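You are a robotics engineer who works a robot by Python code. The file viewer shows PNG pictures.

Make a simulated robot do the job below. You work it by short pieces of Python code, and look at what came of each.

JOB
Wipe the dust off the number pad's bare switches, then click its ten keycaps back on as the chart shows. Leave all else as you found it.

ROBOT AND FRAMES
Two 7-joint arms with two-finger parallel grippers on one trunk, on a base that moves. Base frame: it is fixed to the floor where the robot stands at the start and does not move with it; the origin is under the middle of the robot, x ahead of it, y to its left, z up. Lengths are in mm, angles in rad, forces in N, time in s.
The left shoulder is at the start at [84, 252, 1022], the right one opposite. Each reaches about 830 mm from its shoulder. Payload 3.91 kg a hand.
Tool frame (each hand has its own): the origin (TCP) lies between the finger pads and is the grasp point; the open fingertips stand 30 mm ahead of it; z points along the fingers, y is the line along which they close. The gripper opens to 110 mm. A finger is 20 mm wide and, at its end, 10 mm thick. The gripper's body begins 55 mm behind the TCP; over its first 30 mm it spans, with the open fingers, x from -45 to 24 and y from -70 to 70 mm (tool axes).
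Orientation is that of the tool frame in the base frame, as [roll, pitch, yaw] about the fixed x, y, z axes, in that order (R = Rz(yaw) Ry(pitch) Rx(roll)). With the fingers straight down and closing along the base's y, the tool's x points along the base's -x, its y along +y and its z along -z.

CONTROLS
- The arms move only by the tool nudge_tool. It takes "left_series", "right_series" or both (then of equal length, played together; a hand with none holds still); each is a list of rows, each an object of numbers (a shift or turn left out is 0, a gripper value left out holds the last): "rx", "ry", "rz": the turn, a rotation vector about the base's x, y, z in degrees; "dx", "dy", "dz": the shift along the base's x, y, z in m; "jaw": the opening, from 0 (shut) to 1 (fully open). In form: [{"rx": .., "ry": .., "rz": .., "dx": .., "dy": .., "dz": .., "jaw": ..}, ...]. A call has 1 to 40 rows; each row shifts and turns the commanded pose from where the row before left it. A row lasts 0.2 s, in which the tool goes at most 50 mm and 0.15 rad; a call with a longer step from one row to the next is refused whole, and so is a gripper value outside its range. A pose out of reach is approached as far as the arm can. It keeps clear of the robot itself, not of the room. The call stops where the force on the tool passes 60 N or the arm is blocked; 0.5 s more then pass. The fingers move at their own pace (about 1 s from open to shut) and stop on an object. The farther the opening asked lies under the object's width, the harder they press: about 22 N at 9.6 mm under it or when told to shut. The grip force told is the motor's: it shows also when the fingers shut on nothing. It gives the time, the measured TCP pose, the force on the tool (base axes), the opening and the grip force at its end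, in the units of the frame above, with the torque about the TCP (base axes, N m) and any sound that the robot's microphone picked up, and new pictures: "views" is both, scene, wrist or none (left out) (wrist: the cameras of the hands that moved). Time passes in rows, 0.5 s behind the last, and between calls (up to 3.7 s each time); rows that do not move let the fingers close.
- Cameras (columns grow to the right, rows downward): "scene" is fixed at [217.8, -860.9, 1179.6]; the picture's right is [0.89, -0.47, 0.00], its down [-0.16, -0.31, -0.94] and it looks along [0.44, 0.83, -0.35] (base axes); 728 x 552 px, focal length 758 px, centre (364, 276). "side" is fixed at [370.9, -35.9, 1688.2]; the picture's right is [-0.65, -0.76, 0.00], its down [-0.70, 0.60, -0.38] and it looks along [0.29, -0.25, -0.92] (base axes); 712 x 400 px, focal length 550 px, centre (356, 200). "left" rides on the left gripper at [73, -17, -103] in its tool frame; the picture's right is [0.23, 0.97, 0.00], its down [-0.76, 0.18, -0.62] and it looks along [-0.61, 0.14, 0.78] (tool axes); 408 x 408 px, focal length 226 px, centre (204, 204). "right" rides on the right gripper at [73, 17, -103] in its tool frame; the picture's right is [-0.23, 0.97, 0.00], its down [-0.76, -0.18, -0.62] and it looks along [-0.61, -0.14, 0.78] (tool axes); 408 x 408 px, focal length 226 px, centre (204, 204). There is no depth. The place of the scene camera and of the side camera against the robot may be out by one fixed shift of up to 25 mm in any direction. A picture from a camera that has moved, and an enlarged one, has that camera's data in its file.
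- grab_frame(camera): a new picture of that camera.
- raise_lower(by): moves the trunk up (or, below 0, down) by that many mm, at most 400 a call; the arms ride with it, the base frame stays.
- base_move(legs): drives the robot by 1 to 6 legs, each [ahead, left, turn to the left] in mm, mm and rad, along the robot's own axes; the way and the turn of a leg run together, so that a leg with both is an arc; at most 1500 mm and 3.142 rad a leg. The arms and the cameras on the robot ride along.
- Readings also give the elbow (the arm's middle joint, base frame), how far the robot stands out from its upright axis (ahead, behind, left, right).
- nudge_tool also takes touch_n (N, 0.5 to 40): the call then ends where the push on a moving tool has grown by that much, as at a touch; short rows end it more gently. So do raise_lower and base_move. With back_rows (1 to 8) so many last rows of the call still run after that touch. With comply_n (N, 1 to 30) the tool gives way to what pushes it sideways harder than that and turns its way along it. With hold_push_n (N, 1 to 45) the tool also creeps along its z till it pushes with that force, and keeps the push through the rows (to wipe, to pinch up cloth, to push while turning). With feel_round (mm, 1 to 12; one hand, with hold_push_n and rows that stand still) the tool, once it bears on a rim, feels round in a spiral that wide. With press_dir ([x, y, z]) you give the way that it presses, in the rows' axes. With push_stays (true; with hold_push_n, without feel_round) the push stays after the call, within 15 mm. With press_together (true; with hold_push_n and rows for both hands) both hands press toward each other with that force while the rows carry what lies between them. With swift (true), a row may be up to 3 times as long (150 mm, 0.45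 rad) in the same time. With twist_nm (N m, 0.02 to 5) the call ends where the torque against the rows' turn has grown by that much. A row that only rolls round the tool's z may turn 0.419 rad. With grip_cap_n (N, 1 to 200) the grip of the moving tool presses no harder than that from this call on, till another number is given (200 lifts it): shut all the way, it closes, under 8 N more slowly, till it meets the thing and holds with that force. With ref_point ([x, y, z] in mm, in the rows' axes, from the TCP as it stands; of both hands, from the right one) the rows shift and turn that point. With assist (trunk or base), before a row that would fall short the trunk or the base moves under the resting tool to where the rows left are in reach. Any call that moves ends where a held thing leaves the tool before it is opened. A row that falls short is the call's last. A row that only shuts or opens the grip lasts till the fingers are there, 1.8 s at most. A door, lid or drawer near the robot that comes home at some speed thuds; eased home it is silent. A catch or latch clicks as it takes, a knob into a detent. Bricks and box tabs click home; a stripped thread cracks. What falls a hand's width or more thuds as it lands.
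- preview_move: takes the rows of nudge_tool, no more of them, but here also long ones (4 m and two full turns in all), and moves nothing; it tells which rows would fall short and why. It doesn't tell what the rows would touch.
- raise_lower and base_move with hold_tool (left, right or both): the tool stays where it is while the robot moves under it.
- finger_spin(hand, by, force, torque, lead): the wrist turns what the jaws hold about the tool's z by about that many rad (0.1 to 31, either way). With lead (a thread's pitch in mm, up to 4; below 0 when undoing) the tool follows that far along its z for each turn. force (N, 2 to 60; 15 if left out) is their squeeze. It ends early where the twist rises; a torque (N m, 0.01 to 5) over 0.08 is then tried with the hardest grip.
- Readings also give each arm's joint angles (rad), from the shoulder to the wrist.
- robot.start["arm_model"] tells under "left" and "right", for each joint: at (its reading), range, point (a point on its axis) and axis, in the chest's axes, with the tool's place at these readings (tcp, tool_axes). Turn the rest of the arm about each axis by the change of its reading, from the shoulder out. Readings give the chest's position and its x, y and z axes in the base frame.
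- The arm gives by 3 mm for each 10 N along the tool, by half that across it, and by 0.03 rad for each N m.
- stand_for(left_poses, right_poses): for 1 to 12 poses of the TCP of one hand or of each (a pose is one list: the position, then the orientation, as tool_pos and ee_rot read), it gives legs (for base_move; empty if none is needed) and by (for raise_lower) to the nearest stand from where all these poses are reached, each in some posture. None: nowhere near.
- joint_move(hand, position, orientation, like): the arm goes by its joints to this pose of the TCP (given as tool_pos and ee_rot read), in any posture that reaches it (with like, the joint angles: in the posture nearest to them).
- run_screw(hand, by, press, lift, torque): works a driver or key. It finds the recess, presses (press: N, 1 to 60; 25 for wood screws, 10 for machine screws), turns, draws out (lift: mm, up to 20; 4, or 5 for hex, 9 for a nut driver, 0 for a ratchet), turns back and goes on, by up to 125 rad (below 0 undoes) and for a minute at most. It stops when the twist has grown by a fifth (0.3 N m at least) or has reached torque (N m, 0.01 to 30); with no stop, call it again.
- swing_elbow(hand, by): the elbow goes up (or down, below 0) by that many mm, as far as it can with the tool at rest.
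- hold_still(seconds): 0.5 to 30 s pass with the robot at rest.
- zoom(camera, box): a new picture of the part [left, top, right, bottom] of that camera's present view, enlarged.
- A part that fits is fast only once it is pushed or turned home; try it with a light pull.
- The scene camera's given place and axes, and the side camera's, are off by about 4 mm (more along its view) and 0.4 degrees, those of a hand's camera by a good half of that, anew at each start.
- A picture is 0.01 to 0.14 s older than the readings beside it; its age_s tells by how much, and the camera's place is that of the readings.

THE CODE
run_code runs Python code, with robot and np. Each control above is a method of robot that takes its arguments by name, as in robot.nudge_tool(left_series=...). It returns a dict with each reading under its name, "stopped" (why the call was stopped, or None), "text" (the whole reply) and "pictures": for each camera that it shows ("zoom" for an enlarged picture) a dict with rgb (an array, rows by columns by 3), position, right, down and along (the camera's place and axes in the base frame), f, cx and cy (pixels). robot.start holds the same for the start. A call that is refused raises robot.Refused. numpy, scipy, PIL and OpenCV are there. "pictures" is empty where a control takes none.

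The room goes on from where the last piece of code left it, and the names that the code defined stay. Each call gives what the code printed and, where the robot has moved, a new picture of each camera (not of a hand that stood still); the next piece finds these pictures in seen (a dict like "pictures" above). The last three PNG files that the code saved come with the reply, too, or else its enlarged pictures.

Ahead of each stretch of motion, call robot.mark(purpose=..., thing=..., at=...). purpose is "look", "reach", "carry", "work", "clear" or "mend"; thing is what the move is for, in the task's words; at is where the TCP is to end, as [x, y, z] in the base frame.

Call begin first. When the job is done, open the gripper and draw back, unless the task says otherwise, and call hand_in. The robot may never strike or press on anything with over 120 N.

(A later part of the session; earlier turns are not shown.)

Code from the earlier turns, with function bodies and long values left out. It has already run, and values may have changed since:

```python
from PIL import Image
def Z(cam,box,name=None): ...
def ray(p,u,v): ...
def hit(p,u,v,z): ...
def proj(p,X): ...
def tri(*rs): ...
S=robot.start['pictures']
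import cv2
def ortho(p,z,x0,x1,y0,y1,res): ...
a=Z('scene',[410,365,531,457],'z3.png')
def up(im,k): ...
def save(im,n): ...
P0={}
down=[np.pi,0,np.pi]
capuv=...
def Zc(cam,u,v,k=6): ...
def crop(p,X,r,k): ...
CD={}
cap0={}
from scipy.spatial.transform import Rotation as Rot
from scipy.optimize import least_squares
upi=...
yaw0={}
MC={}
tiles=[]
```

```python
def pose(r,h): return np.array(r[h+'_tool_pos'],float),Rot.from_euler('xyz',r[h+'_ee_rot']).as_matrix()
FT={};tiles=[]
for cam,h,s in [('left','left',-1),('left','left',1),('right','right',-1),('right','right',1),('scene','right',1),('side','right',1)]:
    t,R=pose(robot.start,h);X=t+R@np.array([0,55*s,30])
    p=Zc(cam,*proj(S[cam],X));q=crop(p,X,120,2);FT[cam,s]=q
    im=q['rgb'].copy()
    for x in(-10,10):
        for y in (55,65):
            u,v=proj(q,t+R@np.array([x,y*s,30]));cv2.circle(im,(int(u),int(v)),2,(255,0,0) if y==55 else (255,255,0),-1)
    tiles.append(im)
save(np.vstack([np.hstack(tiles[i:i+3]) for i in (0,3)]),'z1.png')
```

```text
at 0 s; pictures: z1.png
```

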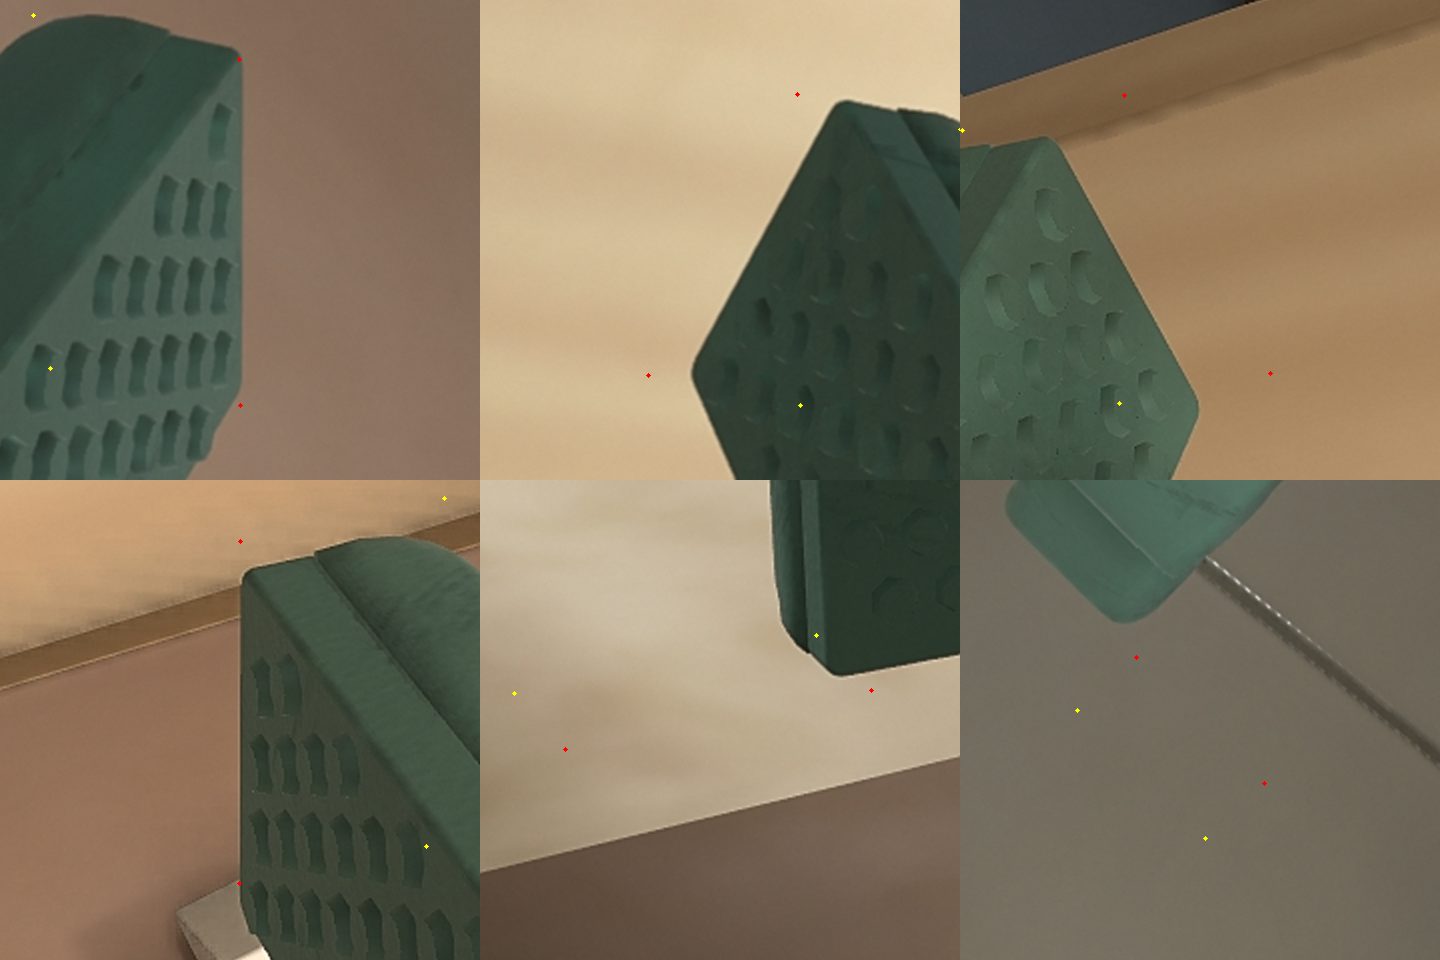

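```python
def corr(p,c):
    B=np.stack([p['right'],p['down'],p['along']],1)
    U,_,Vt=np.linalg.svd(B);B=U@Vt
    q=dict(p);q['position']=np.array(p['position'])+B@c[:3]
    B2=B@Rot.from_rotvec(c[3:6]).as_matrix()
    q['right'],q['down'],q['along']=B2[:,0],B2[:,1],B2[:,2]
    return q
grid={'7':(1,1),'8':(1,0),'9':(1,-1),'4':(0,1),'5':(0,0),'6':(0,-1),'1':(-1,1),'2':(-1,0),'3':(-1,-1),'0':(-2,.5),'.':(-2,-1),'+':(.5,-2),'N':(2,1),'/':(2,0),'X':(2,-1),'-':(2,-2),'I':(-1.5,-2)}
def Rz(a): return Rot.from_euler('z',a).as_matrix()
def keypos(pad,n,z,pitch=19.05): return np.array([pad[0],pad[1],z])+Rz(pad[2])@np.array([grid[n][0]*pitch,grid[n][1]*pitch,0])
OBS=[] # cam,pic,name,uv,sigma px
def add(cam,p,d,k=1,s=1.0):
    for n,uv in d.items(): OBS.append((cam,p,n,np.array(uv,float)/k,s))
add('right',P0['r_pad'],{'k0':(543,312),'k1':(649,405),'k4':(673,512),'k7':(697,612),'k2':(495,442),'k5':(523,546),'k8':(551,644),'k3':(345,478),'k6':(378,580),'k9':(410,675),'k.':(317,417),'k+':(261,715)},2)
add('side',P0['d_pad'],{'k7':(490,392),'k4':(593,476),'k1':(696,562),'k0':(846,602),'k8':(578,301),'k5':(681,384),'k2':(785,469),'k9':(666,211),'k6':(769,295),'k3':(873,380),'k.':(988,439),'k+':(809,136)},2)
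add('scene',P0['s_pad'],{'k7':(389,143),'k4':(294,176),'k1':(197,210),'k0':(138,273),'k8':(472,194),'k5':(377,229),'k2':(279,265),'k9':(559,248),'k6':(463,284),'k3':(365,322),'k.':(266,309),'k+':(610,272)})
for (cam,n),uv in {('side','FR'):(184,121),('side','BR'):(153,121),('side','BL'):(137,135),('scene','FR'):(176,178),('scene','BR'):(162,136),('scene','BL'):(156,143),('scene','FL'):(130,138),('left','FL'):(135,182),('right','FR'):(136,170)}.items(): add(cam,MC[cam,n],{'m'+n:uv},1,7)
for (cam,n),uv in {('left','7'):(118.3,170.7),('left','2'):(129.2,184),('left','9'):(117.7,177.7),('scene','7'):(151.2,98.7),('scene','2'):(148.2,99.5),('scene','9'):(153.2,88.5)}.items(): add(cam,MC[cam,n],{'c'+n:uv},1,2.5)
for n,uv in {'7':(160.5,137.2),'2':(149.2,130.5),'9':(156.7,146.5)}.items(): add('side',crop(CD[n],cap0[n],75,2),{'c'+n:uv},1,2.5)
FIX={}
for cam,h,s,x,y,uv,sg in [('left','left',-1,10,55,(242,48),5),('left','left',-1,-10,55,(242,398),5),('left','left',1,10,55,(360,96),5),('left','left',1,-10,55,(208,374),5),
  ('right','right',-1,10,55,(93,133),5),('right','right',-1,-10,55,(243,409),5),('right','right',1,10,55,(241,90),5),('right','right',1,-10,55,(240,434),5),
  ('scene','right',1,10,55,(352,198),8),('side','right',1,-10,64,(43,25),12),('side','right',1,10,64,(165,150),12)]:
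    t,R=pose(robot.start,h);n=f'f{h}{s}{x}{y}';FIX[n]=t+R@np.array([x,y*s,30]);add(cam,FT[cam,s],{n:uv},1,sg)
cams=['scene','side','left','right']
def unpack(x):
    C={c:x[6*i:6*i+6] for i,c in enumerate(cams)}
    g=x[24:];pad=g[:3];zs,zk,zm,hc,pitch=g[3:8];pts=dict(FIX)
    for n in grid: pts['k'+n]=keypos(pad,n,zs if n.isdigit() else zk,pitch)
    for i,n in enumerate(['mFR','mBR','mBL','mFL','c7','c2','c9']): pts[n]=np.array([g[8+2*i],g[9+2*i],zm+(hc if n[0]=='c' else 0)])
    return C,pts
def res(x):
    C,pts=unpack(x);r=[]
    for cam,p,n,uv,s in OBS: r+=list((proj(corr(p,C[cam]),pts[n])-uv)/s)
    for c in cams:
        r+=list(C[c][:3]/(15 if c in('scene','side') else 2.5))+list(C[c][3:]/np.radians(.4 if c in('scene','side') else .25))
    return np.array(r)
x0=np.r_[np.zeros(24),586,-380,.1,838,848,811,11,19.05,488,-487,766,-459,720,-44,443,-70,481,-187,661,-71,565,-244]
sol=least_squares(res,x0,x_scale='jac');C,pts=unpack(sol.x)
cov=np.linalg.inv(sol.jac.T@sol.jac)
print(np.sqrt(np.mean(sol.fun**2)),np.abs(sol.fun).max())
for c in cams: print(c,C[c][:3],np.degrees(C[c][3:]),corr(S[c],C[c])['position']-S[c]['position'])
print(sol.x[24:],np.degrees(sol.x[26]));print(np.sqrt(np.diag(cov))[24:])
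```

```text
0.5404086988383775 2.1162468259362868
scene [-17.52   3.16  -2.08] [-0.09  0.15 -0.35] [-16.93   5.45  -2.23]
side [ 8.48 18.67  1.88] [-0.34  0.11  0.19] [-18.07   4.33  -8.86]
left [-0.85 -0.4   2.84] [-0.07 -0.13 -0.04] [ 1.61 -0.5  -2.47]
right [ 1.29 -3.03  5.11] [-0.15  0.26 -0.01] [ 1.1   1.06 -5.89]
[ 566.45 -374.08    0.11  833.27  841.79  807.89   12.2    19.04  467.98
 -483.67  745.1  -455.02  701.83  -39.39  424.84  -67.85  456.89 -179.82
  635.72  -65.9   538.33 -234.72] 6.062869146077616
[0.73 0.52 0.   0.64 0.62 0.76 0.35 0.06 0.63 0.7  1.45 0.96 1.4  0.99
 0.64 0.6  0.56 0.49 1.11 0.71 0.72 0.54]
at 0 s; pictures: none, as the robot has not moved
```

```python
CAL={c:C[c].copy() for c in cams}
PAD=sol.x[24:27].copy();ZS,ZK,ZM=sol.x[27:30]
SC={c:corr(S[c],CAL[c]) for c in cams}
print('chart BL',tri(ray(SC['side'],125,306),ray(SC['scene'],364,249)))
print('chart BR',tri(ray(SC['side'],311,137),ray(SC['scene'],568,347)))
print('chart N',tri(ray(SC['side'],97,105),ray(SC['scene'],520,97)))
cl=corr(Z('side',[0,255,170,400]),CAL['side'])
def gridview(p,z,x0,x1,y0,y1,res,step=20):
    im=ortho(p,z,x0,x1,y0,y1,res).copy()
    for x in np.arange(np.ceil(x0/step)*step,x1,step):
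        r=int((x1-x)/res);cv2.putText(im,str(int(x)),(0,r+4),0,0.4,(255,255,0),1)
        for y in np.arange(np.ceil(y0/step)*step,y1,step):
            c=int((y1-y)/res);cv2.circle(im,(c,r),1,(0,255,0),-1)
    for y in np.arange(np.ceil(y0/step)*step,y1,step):
        c=int((y1-y)/res);cv2.putText(im,str(int(y)),(c-14,12),0,0.4,(255,255,0),1)
    return im
save(gridview(cl,810,620,900,80,330,0.3),'z1.png')
save(gridview(corr(Z('side',[215,70,520,350]),CAL['side']),808,400,780,-520,-20,0.45),'z2.png')
lz=corr(Z('left',[250,215,318,283]),CAL['left']);save(up(lz['rgb'],2),'z3.png')
```

```text
chart BL (array([723.89, 134.02, 803.4 ]), [0.11817130697009452, 0.11817130696966287])
chart BR (array([ 765.19, -281.7 ,  805.74]), [0.866265724584442, 0.866265724584339])
chart N (array([ 876.57,  -27.03, 1045.95]), [0.39335503523651283, 0.3933550352365499])
at 0 s; pictures: z1.png, z2.png, z3.png
```

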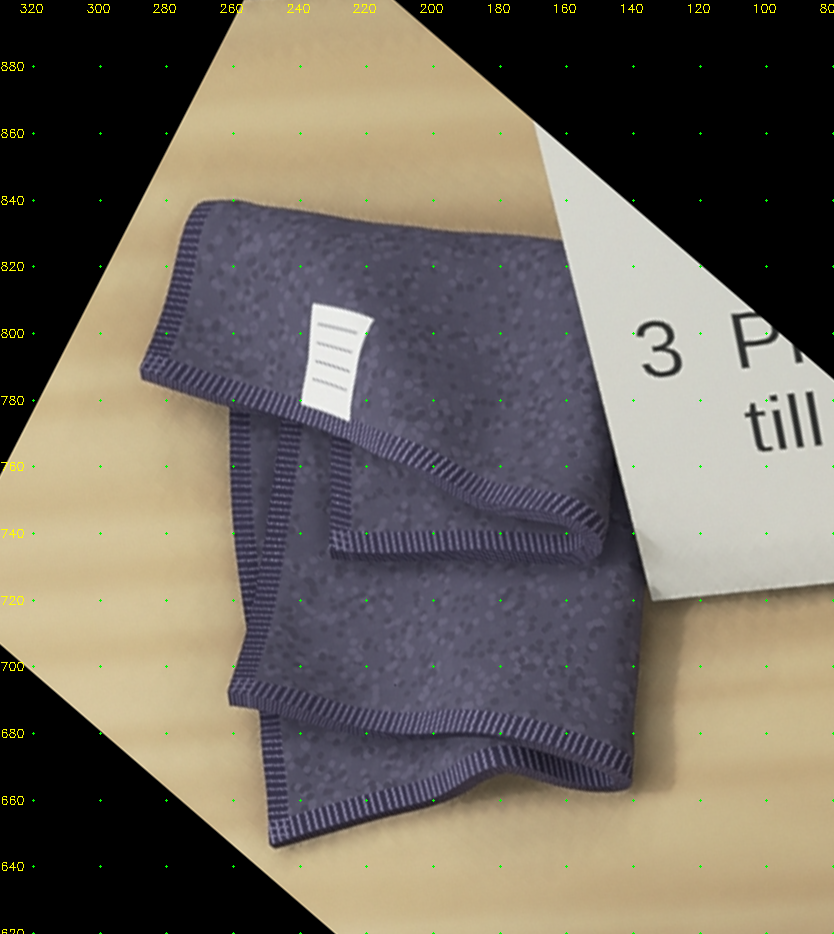

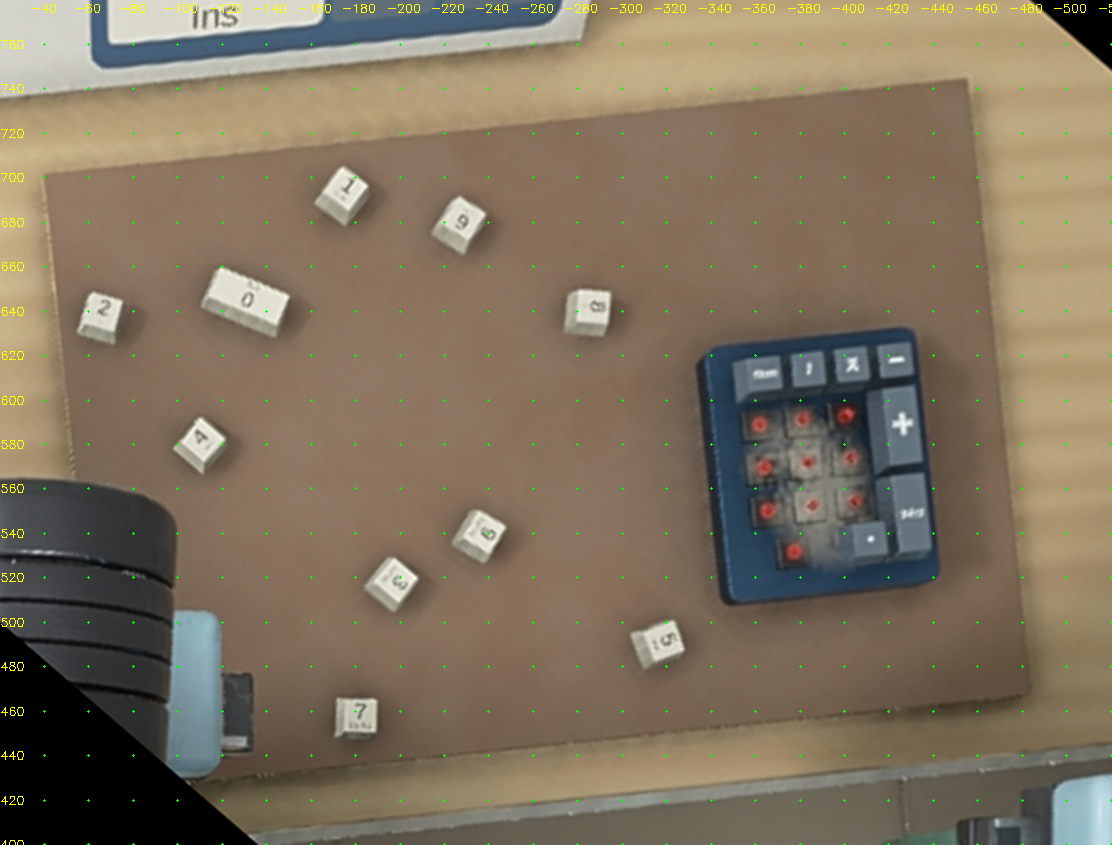

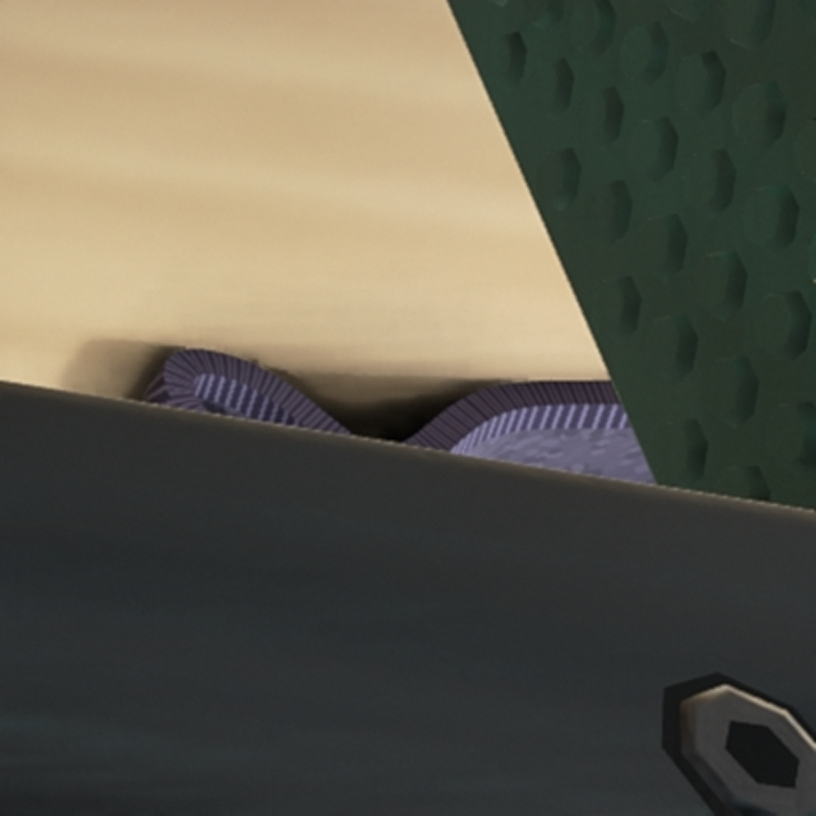

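```python
a1=Z('side',[20,290,138,356]);b1=Z('side',[35,325,153,398])
r=robot.hold_still(seconds=1.0);print(r['text'])
a2=Z('side',[20,290,138,356]);b2=Z('side',[35,325,153,398])
d=lambda a,b:np.clip(128+6*(cv2.GaussianBlur(a['rgb'].astype(float),(0,0),1)-cv2.GaussianBlur(b['rgb'].astype(float),(0,0),1)),0,255).astype(np.uint8)
save(np.vstack([d(a1,a2),d(b1,b2)]),'z1.png')
save(np.hstack([Zc('left',393,255)['rgb'],Zc('right',210,90)['rgb'],Z('right',[0,200,110,310])['rgb']]),'z2.png')
save(Z('scene',[0,0,260,200])['rgb'],'z3.png')
```

```text
clock: 1.0
left_tool_pos: [430.9, -33.0, 1003.5]
left_ee_rot: [3.141, 0.0, -3.141]
left_ft_force: [-0.2, -0.3, 1.0]
left_mean force: [0.14, 0.15, -0.11]
left_wrist_torque: [0.03, -0.03, 0.0]
left_gripper_width: 110.1
left_gripper_force: 0.0
left_joint angles: [2.274, 0.075, -1.162, 1.644, -1.429, 1.976, -1.524]
left_elbow: [416.6, 251.5, 1068.1]
right_tool_pos: [383.4, -415.4, 984.4]
right_ee_rot: [-3.14, -0.001, 3.141]
right_ft_force: [0.7, -0.1, 0.2]
right_mean force: [-0.32, 0.15, 0.07]
right_wrist_torque: [0.0, 0.0, -0.01]
right_gripper_width: 109.9
right_gripper_force: 0.1
right_joint angles: [2.149, 1.419, -1.035, 2.091, 1.836, -2.011, 0.73]
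right_elbow: [157.7, -578.1, 1035.2]
trunk travel left (down, up): [-282.0, 232.0]
robot x, y, heading: [0.8, -1.2, 0.004]
stands out: [493.0, 318.0, 321.0, 648.0]
chest position: [68.1, 0.6, 1033.8]
chest axes: [[0.8237, 0.0, -0.5671], [0.0, 1.0, 0.0], [0.5671, 0.0, 0.8237]]
at 1 s; pictures: scene, side, z1.png, z2.png, z3.png
```

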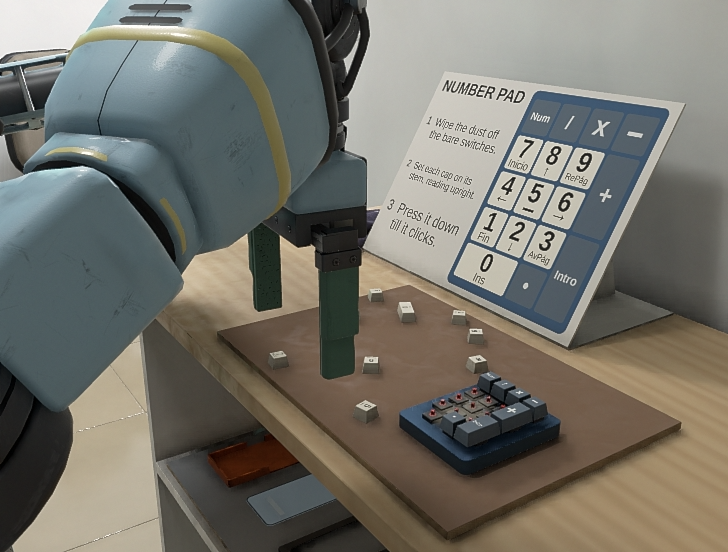

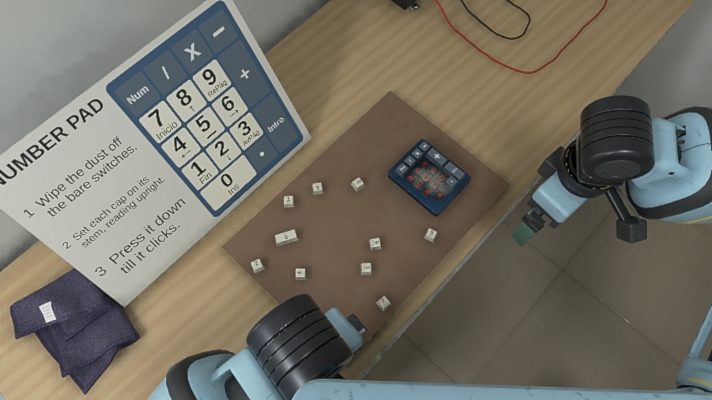

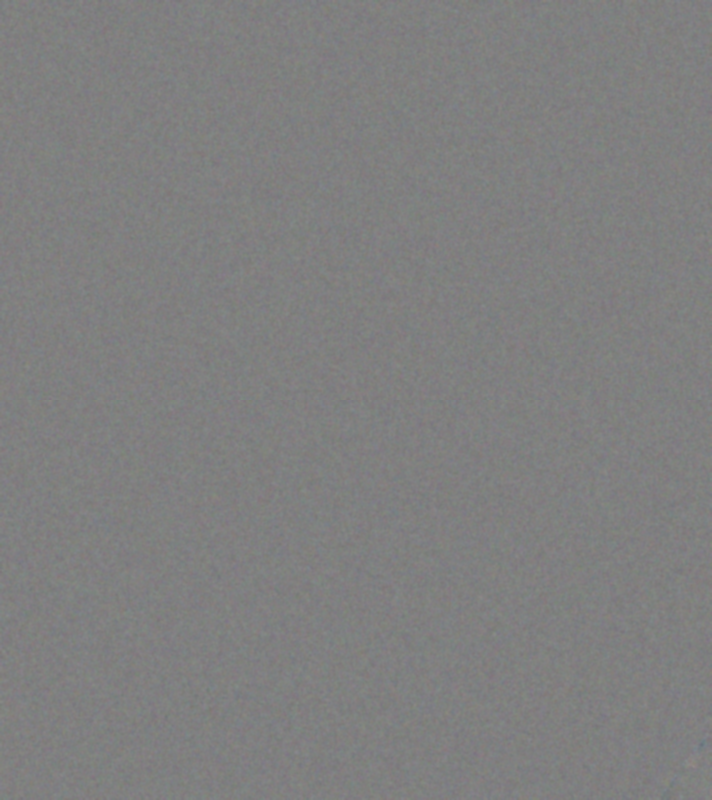

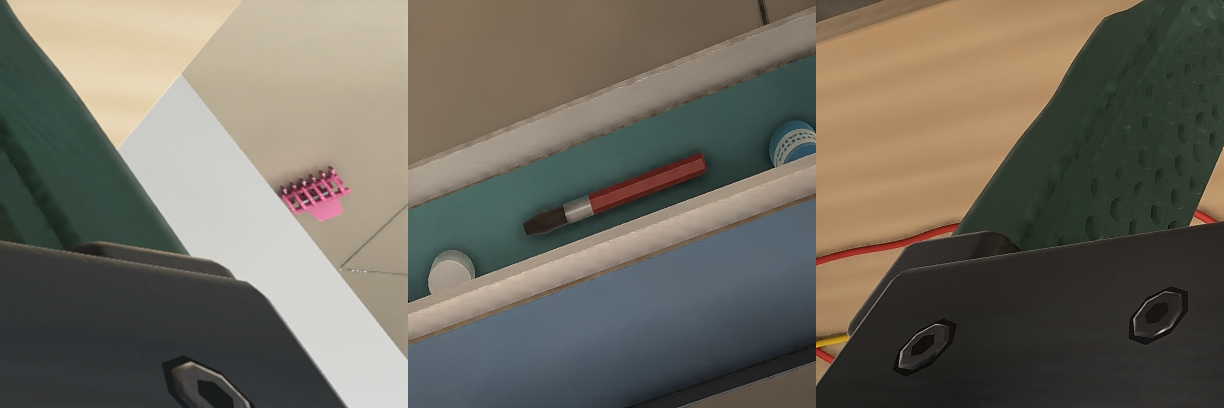

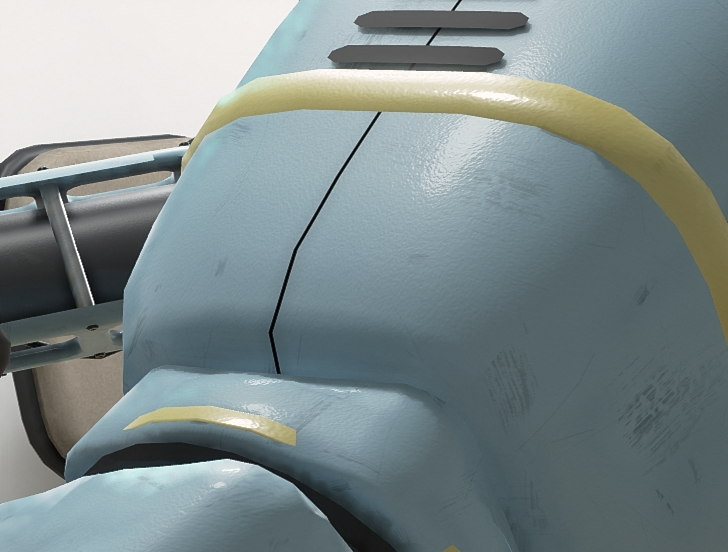

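```python
AM=robot.start['arm_model']
def fk(h,q,frames=False):
    m=AM[h];R=np.eye(3);t=np.zeros(3);P=[]
    for i in range(7):
        a=np.array(m['axis'][i]);a=a/np.linalg.norm(a);p=np.array(m['point'][i])
        P.append(R@p+t)
        Ri=Rot.from_rotvec(a*(q[i]-m['at'][i])).as_matrix()
        t=t+R@(p-Ri@p);R=R@Ri
    out=(R@np.array(m['tcp'])+t,R@np.array(m['tool_axes']).T)
    return out+(P,) if frames else out
CH=np.array(r['chest axes']).T;CP=np.array(r['chest position'])
for h in('left','right'):
    t,R,P=fk(h,r[h+'_joint angles'],True);print(CP+CH@t,'\n',CH@R,'\n',CH@R.T,[CP+CH@p for p in P])
for e in(0.035,.3,.6,.9):
    q=np.array(r['left_joint angles']);q[3]=e;P=fk('left',q,True)[2];print(e,np.linalg.norm(P[5]-P[1]))
L=np.array(r['left_tool_pos']);Rr=np.array(r['right_tool_pos'])
def row(d,rv=(0,0,0),jaw=None):
    o={'dx':float(d[0])/1000,'dy':float(d[1])/1000,'dz':float(d[2])/1000,'rx':float(rv[0]),'ry':float(rv[1]),'rz':float(rv[2])}
    if jaw is not None:o['jaw']=float(jaw)
    return o
for T in([620,180,830],[660,180,830],[700,180,830],[506,-154,870],[506,-100,870]):
    print(T,robot.preview_move(left_series=[row(np.array(T)-L)])['text'])
for T in([690,-172,840],[636,-66,840]):
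    print(T,robot.preview_move(right_series=[row(np.array(T)-Rr)])['text'])
```

```text
[ 431.74  -31.61 1002.63] 
 [[-1.  0. -0.]
 [ 0.  1.  0.]
 [ 0.  0. -1.]] 
 [[-0.36  0.   -0.93]
 [ 0.    1.    0.  ]
 [ 0.93 -0.   -0.36]] [array([  84.57,  182.6 , 1022.46]), array([  84.57,  252.6 , 1022.46]), array([ 183.62,  260.06, 1032.39]), array([ 415.69,  250.06, 1067.71]), array([ 441.07,  160.14, 1110.4 ]), array([ 431.86,  -31.67, 1192.67]), array([ 431.82,  -31.65, 1137.66])]
[ 384.76 -414.99  984.04] 
 [[-1. -0.  0.]
 [-0.  1. -0.]
 [-0. -0. -1.]] 
 [[-0.35 -0.   -0.93]
 [ 0.    1.   -0.  ]
 [ 0.93 -0.   -0.35]] [array([  84.57, -181.4 , 1022.46]), array([  84.57, -251.4 , 1022.46]), array([  99.72, -350.1 , 1022.1 ]), array([ 160.76, -576.42, 1035.91]), array([ 243.74, -540.88, 1085.06]), array([ 384.41, -414.68, 1174.09]), array([ 384.49, -414.71, 1119.03])]
0.035 640.9572182901744
0.3 641.789730450787
0.6 629.1833304292265
0.9 602.4713324746376
[620, 180, 830] every row is in reach
[660, 180, 830] every row is in reach
[700, 180, 830] every row is in reach
[506, -154, 870] left hand would fall short: row 1 (row 1: the arm would meet the robot's body; short by 12.0 mm and 0.0 rad; no clear posture reaches the last pose from here; it does with the base 100.0 mm ahead and 0.0 to the left; it does with the tool turned by [-0.262, 0.0, 0.0] rad about the base axes; with assist the robot looks for a place from which the rows are in reach)
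[506, -100, 870] every row is in reach
[690, -172, 840] every row is in reach
[636, -66, 840] every row is in reach
at 1 s; pictures: scene, side
```

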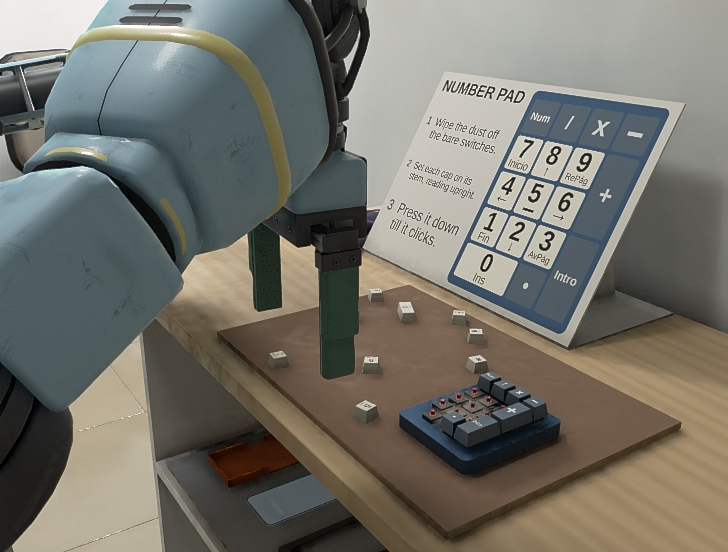

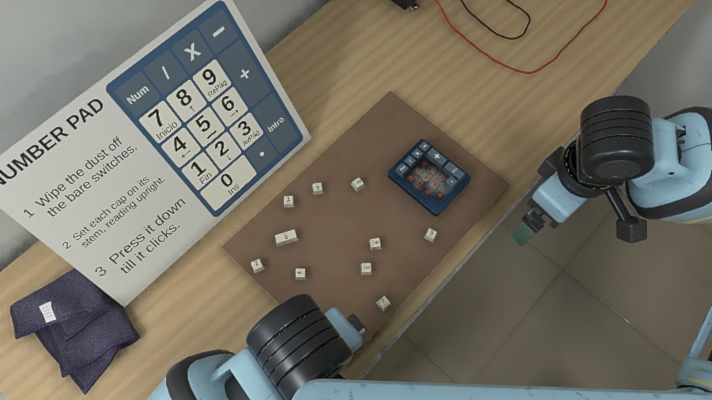

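```python
from scipy.ndimage import map_coordinates,gaussian_filter
def capverts(n,dims):
    b,t,h=dims;e=19.05/2 if n in('0',) else 0;ex=19.05/2 if n in('+','I') else 0
    sg=[(1,1),(-1,1),(-1,-1),(1,-1)]
    return np.array([[sx*(b/2+ex),sy*(b/2+e),0] for sx,sy in sg]+[[sx*(t/2+ex),sy*(t/2+e),h] for sx,sy in sg])
FACES=[(4,5,6,7),(0,1,5,4),(1,2,6,5),(2,3,7,6),(3,0,4,7),(3,2,1,0)]
def visedges(V,o):
    E={}
    for f in FACES:
        nn=np.cross(V[f[1]]-V[f[0]],V[f[2]]-V[f[1]]);nn/=np.linalg.norm(nn);d=o-V[list(f)].mean(0);c=nn@d/np.linalg.norm(d)
        for i in range(4): E.setdefault(tuple(sorted((f[i],f[(i+1)%4]))),[]).append(c)
    return [(e,min(c)<=0) for e,c in E.items() if max(c)>0 and (min(c)<=0 or min(c)>0.12)]
def edgepts(p,V,rng,ns=10,mask=None):
    if 'g' not in p: p['g']=gaussian_filter(p['rgb'].astype(float).mean(2),0.8)
    g=p['g'];uv=proj(p,V);cen=uv.mean(0);out=[]
    for (a,b),sil in visedges(V,p['position']):
        d=uv[b]-uv[a];l=np.linalg.norm(d)
        if l<8: continue
        nn=np.array([d[1],-d[0]])/l
        if nn@(uv[a]-cen)<0: nn=-nn
        for s in np.linspace(.15,.85,ns):
            c=uv[a]+s*d;ts=np.arange(-rng,rng+.01,.25);Q=c+ts[:,None]*nn
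            if Q.min()<2 or Q[:,0].max()>g.shape[1]-2 or Q[:,1].max()>g.shape[0]-2: continue
            if mask is not None and mask[Q[:,1].astype(int),Q[:,0].astype(int)].any(): continue
            v=map_coordinates(g,[Q[:,1]-.5,Q[:,0]-.5],order=1);gr=np.gradient(gaussian_filter(v,2))*4
            sc=-gr if sil else np.abs(gr)
            k=np.argmax(sc*np.exp(-.5*(ts/rng)**2))
            if sc[k]>2.5 and 0<k<len(ts)-1: out.append((a,b,Q[k]))
    return out
def edgeres(p,V,E):
    if not E: return np.zeros(0)
    uv=proj(p,V);a=uv[[e[0] for e in E]];b=uv[[e[1] for e in E]];q=np.array([e[2] for e in E]);d=b-a
    return ((q-a)[:,0]*d[:,1]-(q-a)[:,1]*d[:,0])/np.linalg.norm(d,axis=1)
def drawcap(p,V,r=80,k=2,col=(0,255,0)):
    q=crop(p,V.mean(0),r,k);im=q['rgb'].copy();uv=proj(q,V)-.5
    for (a,b),s in visedges(V,q['position']): cv2.line(im,tuple((uv[a]*16).astype(int).tolist()),tuple((uv[b]*16).astype(int).tolist()),col,1,cv2.LINE_AA,4)
    return im
def capV(n,c,z,dims): return capverts(n,dims)@Rz(c[2]).T+np.array([c[0],c[1],z])
DIM=np.array([18,14,11.5]);CAP={};VW={}
for n,(u,v) in capuv.items():
    p=corr(CD[n],CAL['side']);X=hit(SC['side'],u,v,ZM+5);c=np.r_[X[:2],yaw0[n]]
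    for rng in(8,5,3):
        E=edgepts(p,capV(n,c,ZM,DIM),rng);c=least_squares(lambda c:edgeres(p,capV(n,c,ZM,DIM),E),c,loss='soft_l1').x
    CAP[n]=c;VW[n]=[p]
    if n not in '43': VW[n].append(corr(Zc('scene',*proj(SC['scene'],np.r_[c[:2],ZM+5])),CAL['scene']))
names=list(CAP)
x=np.r_[DIM,ZM,np.concatenate([CAP[n] for n in names])]
for rng in(7,4,3):
    EE={n:[edgepts(p,capV(n,x[4+3*i:7+3*i],x[3],x[:3]),rng) for p in VW[n]] for i,n in enumerate(names)}
    s_=least_squares(lambda x:np.concatenate([edgeres(p,capV(n,x[4+3*i:7+3*i],x[3],x[:3]),E) for i,n in enumerate(names) for p,E in zip(VW[n],EE[n])]),x,loss='soft_l1');x=s_.x
    print(x[:4],np.sqrt(np.mean(s_.fun**2)))
DIM=x[:3].copy()
for i,n in enumerate(names): CAP[n]=x[4+3*i:7+3*i].copy();print(n,CAP[n][:2],np.degrees(CAP[n][2]).round(1))
t1=[drawcap(VW[n][0],capV(n,CAP[n],x[3],DIM),75) for n in names];t2=[drawcap(VW[n][-1],capV(n,CAP[n],x[3],DIM),75) for n in names]
save(np.vstack([np.hstack(t1[:5]),np.hstack(t2[:5]),np.hstack(t1[5:]),np.hstack(t2[5:])]),'z1.png')
for T in([900,0,900],[1100,0,900]):
    print(robot.stand_for(right_poses=[T+down])['text'])
print(robot.stand_for(right_poses=[[703,190,835]+down,[566,-374,860,np.pi,0,np.pi-1]])['text'])
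```

```text
[ 17.63  14.02  11.4  808.61] 1.458081272959579
[ 17.7   13.96  11.39 808.68] 0.7159809795978673
[ 17.72  13.96  11.38 808.69] 0.5051078468933404
1 [ 690.39 -173.54] -36.6
6 [ 677.27 -225.83] 148.0
8 [ 638.11 -283.27] -94.0
0 [ 642.92 -130.45] 157.5
2 [635.7  -65.76] -16.0
4 [ 578.98 -110.09] 48.8
9 [ 538.33 -234.64] -120.3
3 [ 516.74 -195.8 ] -129.4
5 [ 489.82 -314.6 ] -68.7
7 [ 456.72 -179.92] -0.8
legs: [[450.0, 600.0, 0.0]]
by: 0.0
legs: [[525.0, 600.0, 0.0], [0.0, 0.0, 0.262]]
by: 0.0
legs: [[75.0, 75.0, 0.0], [0.0, 0.0, 0.524]]
by: 0.0
at 1 s; pictures: scene, side, z1.png
```

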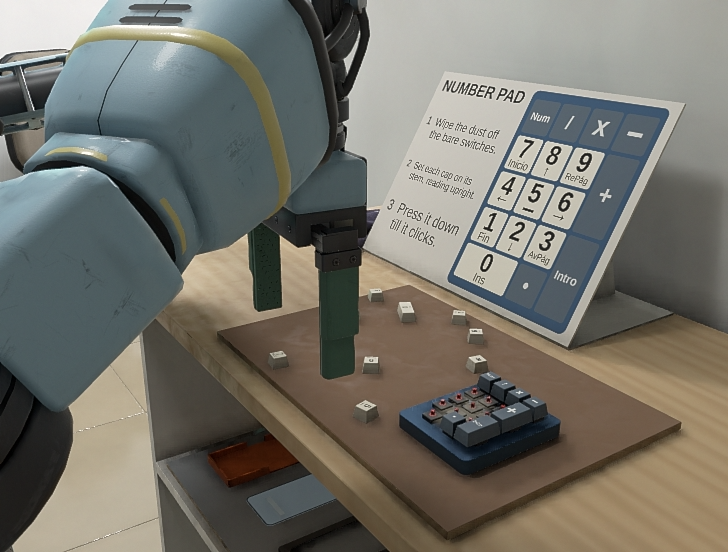

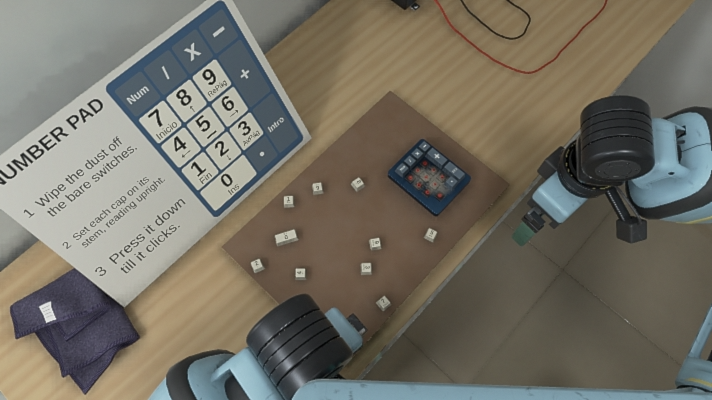

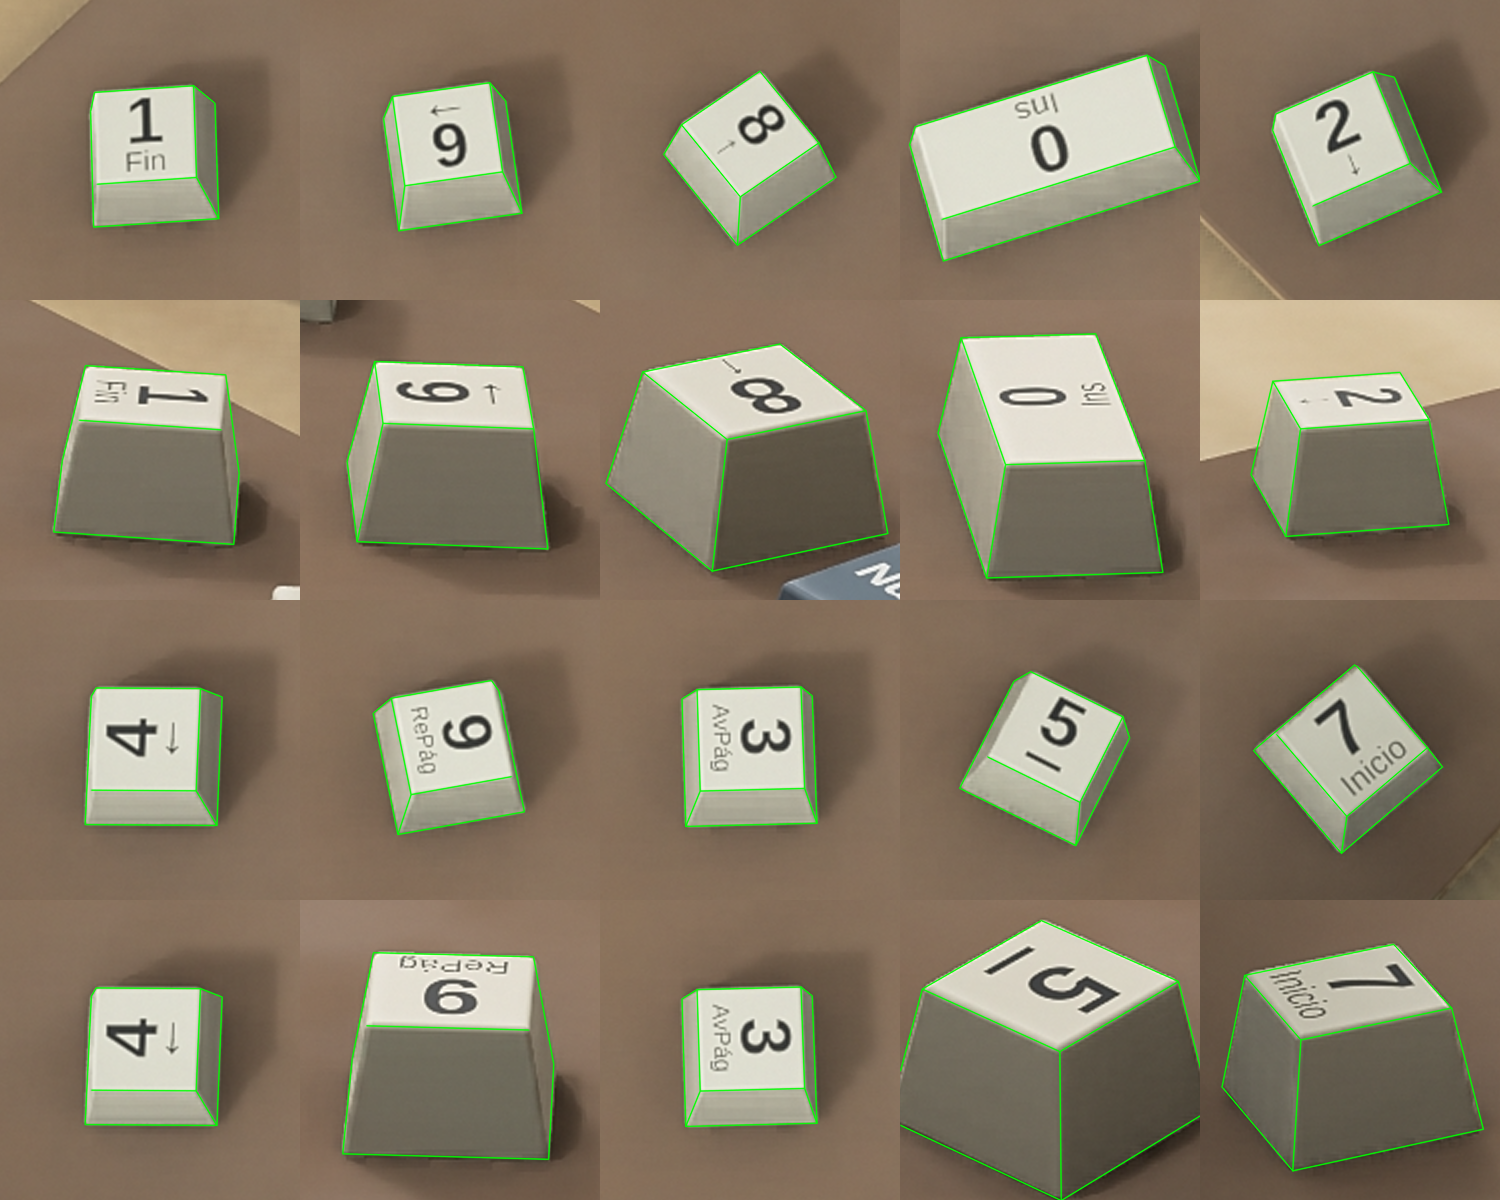

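```python
ZM=808.6
DUST0={'side':corr(P0['d_pad'],CAL['side']),'scene':corr(P0['s_pad'],CAL['scene'])}
robot.mark(purpose='reach',thing='cloth',at=[703,190,840])
r=robot.base_move(legs=[[43,182,0.296]]);print(r['text'])
```

```text
clock: 3.3
left_tool_pos: [435.8, 280.9, 1002.3]
left_ee_rot: [3.14, 0.0, -2.845]
left_ft_force: [0.4, 0.5, 0.4]
left_wrist_torque: [-0.01, 0.01, 0.02]
left_gripper_width: 110.1
left_gripper_force: 0.0
left_joint angles: [2.274, 0.075, -1.162, 1.644, -1.429, 1.976, -1.524]
left_elbow: [338.2, 547.1, 1066.1]
right_tool_pos: [504.5, -99.7, 982.9]
right_ee_rot: [-3.141, -0.001, -2.843]
right_ft_force: [-0.5, -1.3, -0.1]
right_wrist_torque: [0.02, -0.03, 0.0]
right_gripper_width: 109.9
right_gripper_force: 0.0
right_joint angles: [2.149, 1.419, -1.035, 2.091, 1.836, -2.011, 0.73]
right_elbow: [337.9, -320.7, 1035.8]
trunk travel left (down, up): [-282.0, 232.0]
robot x, y, heading: [17.7, 187.2, 0.296]
stands out: [493.0, 318.0, 320.0, 648.0]
chest position: [79.4, 204.3, 1033.2]
chest axes: [[0.7876, 0.2414, -0.5669], [-0.2927, 0.9562, 0.0005], [0.5422, 0.1656, 0.8238]]
at 3 s; pictures: scene, right, left, side
```

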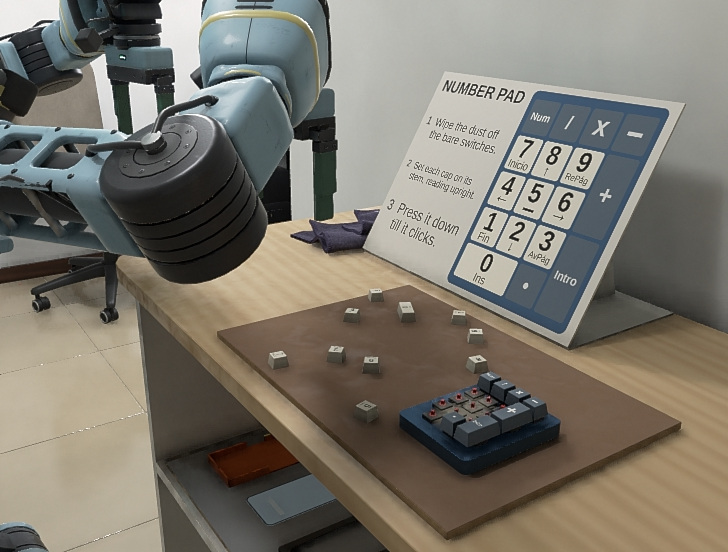

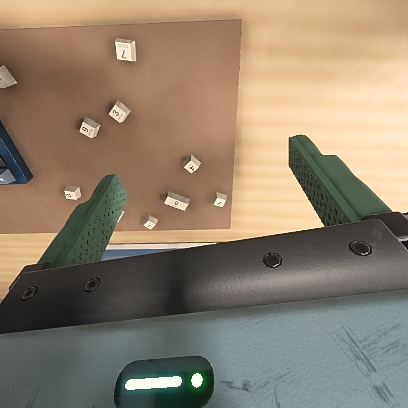

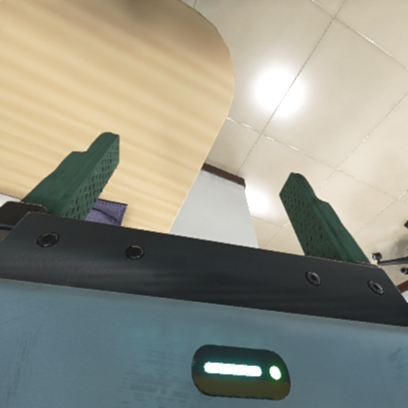

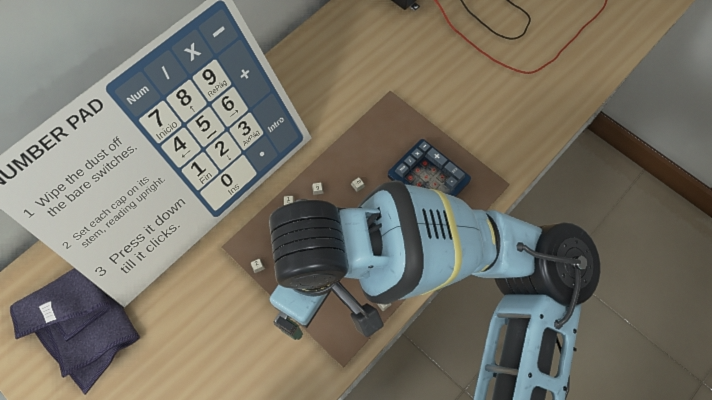

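```python
cs=corr(Zc('scene',335,232),CAL['scene']);save(cs['rgb'],'z1.png')
LOG=[] # (reading, capname, raw zoom pic)
def hcam(): return corr(robot.grab_frame(camera='right')['pictures']['right'],CAL['right'])
def Zat(cam,X,k=6,base=None):
    b=base if base is not None else (SC[cam] if cam in('scene','side') else hcam())
    return Zc(cam,*proj(b,X),k)
hc=hcam();tiles=[]
for n in '7394208':
    raw=Zat('right',np.r_[CAP[n][:2],ZM+5],6,hc);LOG.append((r,n,raw));p=corr(raw,CAL['right']);c=CAP[n].copy()
    tiles.append(drawcap(p,capV(n,c,ZM,DIM),100,1.5))
    for rng in(14,8,4,3):
        E=edgepts(p,capV(n,c,ZM,DIM),rng);s_=least_squares(lambda c:edgeres(p,capV(n,c,ZM,DIM),E),c,loss='soft_l1');c=s_.x
    print(n,(c-CAP[n])*[1,1,57.3],np.sqrt(np.mean(s_.fun**2)))
save(np.vstack([np.hstack(tiles[:4]),np.hstack(tiles[3:])]),'z2.png')
t,R=pose(r,'right');print(R.T@(raw['position']-t),R.T@raw['right']*1000,R.T@raw['along']*1000)
t,R=pose(robot.start,'right');raw=S['right'];print(R.T@(raw['position']-t),R.T@raw['right']*1000,R.T@raw['along']*1000)
```

```text
7 [ 0.28  1.4  -0.77] 0.6075870712626207
3 [-0.17  1.65  1.32] 0.5886683170607344
9 [-0.49  2.   -0.06] 0.5157805623039002
4 [-0.57  1.04  0.13] 0.3205690927305898
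2 [-0.92  0.82 -0.39] 0.4042664530397303
0 [-1.24  1.39 -0.29] 0.5859368028091212
8 [-1.75  3.13 -0.28] 0.6297681225365752
[  73.97   16.61 -104.34] [-227.43  973.78   -1.2 ] [-608.6  -141.21  780.88]
[  73.91   16.99 -104.15] [-225.92  974.14    0.52] [-610.26 -141.9   779.32]
at 3 s; pictures: z1.png, z2.png
```

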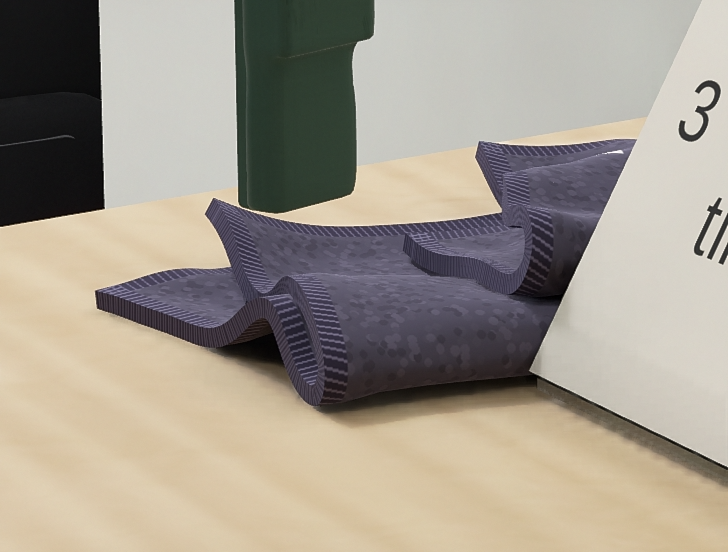

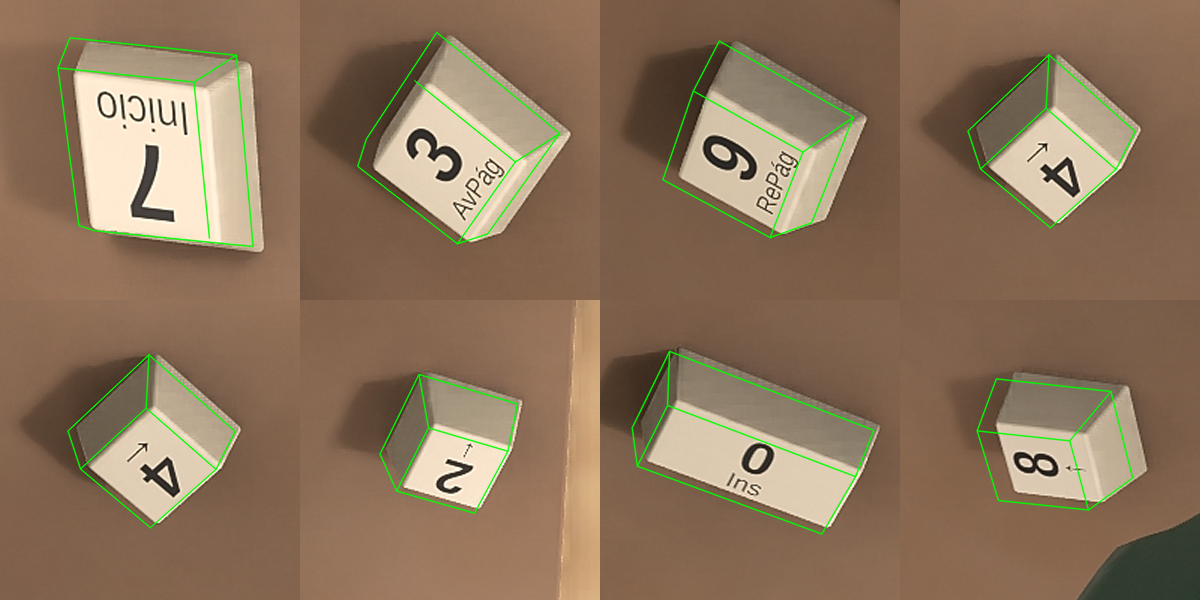

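```python
for a,b in [((96,291),(233,381)),((216,198),(170,333)),((405,235),(180,232)),((480,142),(42,228)),((347,360),(386,227)),((556,235),(306,140))]:
    print(tri(ray(cs,*a),ray(cl,*b)))
R0=np.diag([-1.,1,-1])
def Rt(psi): return Rz(np.radians(psi))@R0
def heading(R): return np.degrees(np.arctan2(-R[1,0],-R[0,0]))
def path(pts,psi0,psi1,Rcur=None,jaw0=None,jaw1=None,step=45,turn=8.0,nmin=2,win=(0,1),R1=None):
    # smooth path through pts (first is the present place); eased at both ends
    from scipy.interpolate import PchipInterpolator
    pts=np.array(pts,float);s=np.r_[0,np.cumsum(np.linalg.norm(np.diff(pts,axis=0),axis=1)+1e-6)]
    f=PchipInterpolator(s,pts);ss=np.linspace(0,s[-1],400);Q=f(ss);al=np.r_[0,np.cumsum(np.linalg.norm(np.diff(Q,axis=0),axis=1)+1e-9)]
    e0=Rot.from_matrix((Rcur if Rcur is not None else Rt(psi0))@Rt(psi0).T).as_rotvec()
    e1=Rot.from_matrix((R1 if R1 is not None else Rt(psi1))@Rt(psi1).T).as_rotvec()
    for n in range(nmin,41):
        w=np.minimum(1,np.minimum(np.arange(n)+.6,n-np.arange(n)-.4)/2.2);u=np.r_[0,np.cumsum(w)]/w.sum()
        P=np.stack([np.interp(u*al[-1],al,Q[:,k]) for k in range(3)],1)
        v=np.clip((u-win[0])/(win[1]-win[0]),0,1)
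        Rs=[Rot.from_rotvec(e0*(1-a)+e1*a).as_matrix()@Rt(psi0+(psi1-psi0)*a) for a in v]
        D=np.diff(P,axis=0);RV=[np.degrees(Rot.from_matrix(Rs[i+1]@Rs[i].T).as_rotvec()) for i in range(n)]
        if np.linalg.norm(D,axis=1).max()<=step and np.linalg.norm(RV,axis=1).max()<=turn: break
    else: raise ValueError('too long')
    return [row(D[i],RV[i],None if jaw1 is None else (jaw1/110 if (jaw0 is None or u[i+1]>=jaw0) else None)) for i in range(n)]
t,R=pose(r,'right')
rows=path([t,[640,110,945],[701,190,880]],heading(R),0,R,None,62)
print(len(rows),robot.preview_move(right_series=rows)['text'])
```

```text
(array([649.44, 249.94, 805.16]), [1.0135562385681944, 1.0135562385681272])
(array([687.46, 256.58, 824.61]), [0.019011417883753587, 0.019011417883826192])
(array([733.53, 228.77, 815.74]), [1.4695110183728848, 1.4695110183729252])
(array([783.52, 283.25, 822.29]), [0.44589195308599605, 0.4458919530860687])
(array([667.14, 139.23, 813.89]), [4.148678725194437, 4.148678725194522])
(array([728.43, 142.33, 837.68]), [4.42195289342094, 4.421952893420931])
11 every row is in reach
at 3 s; pictures: scene, side
```

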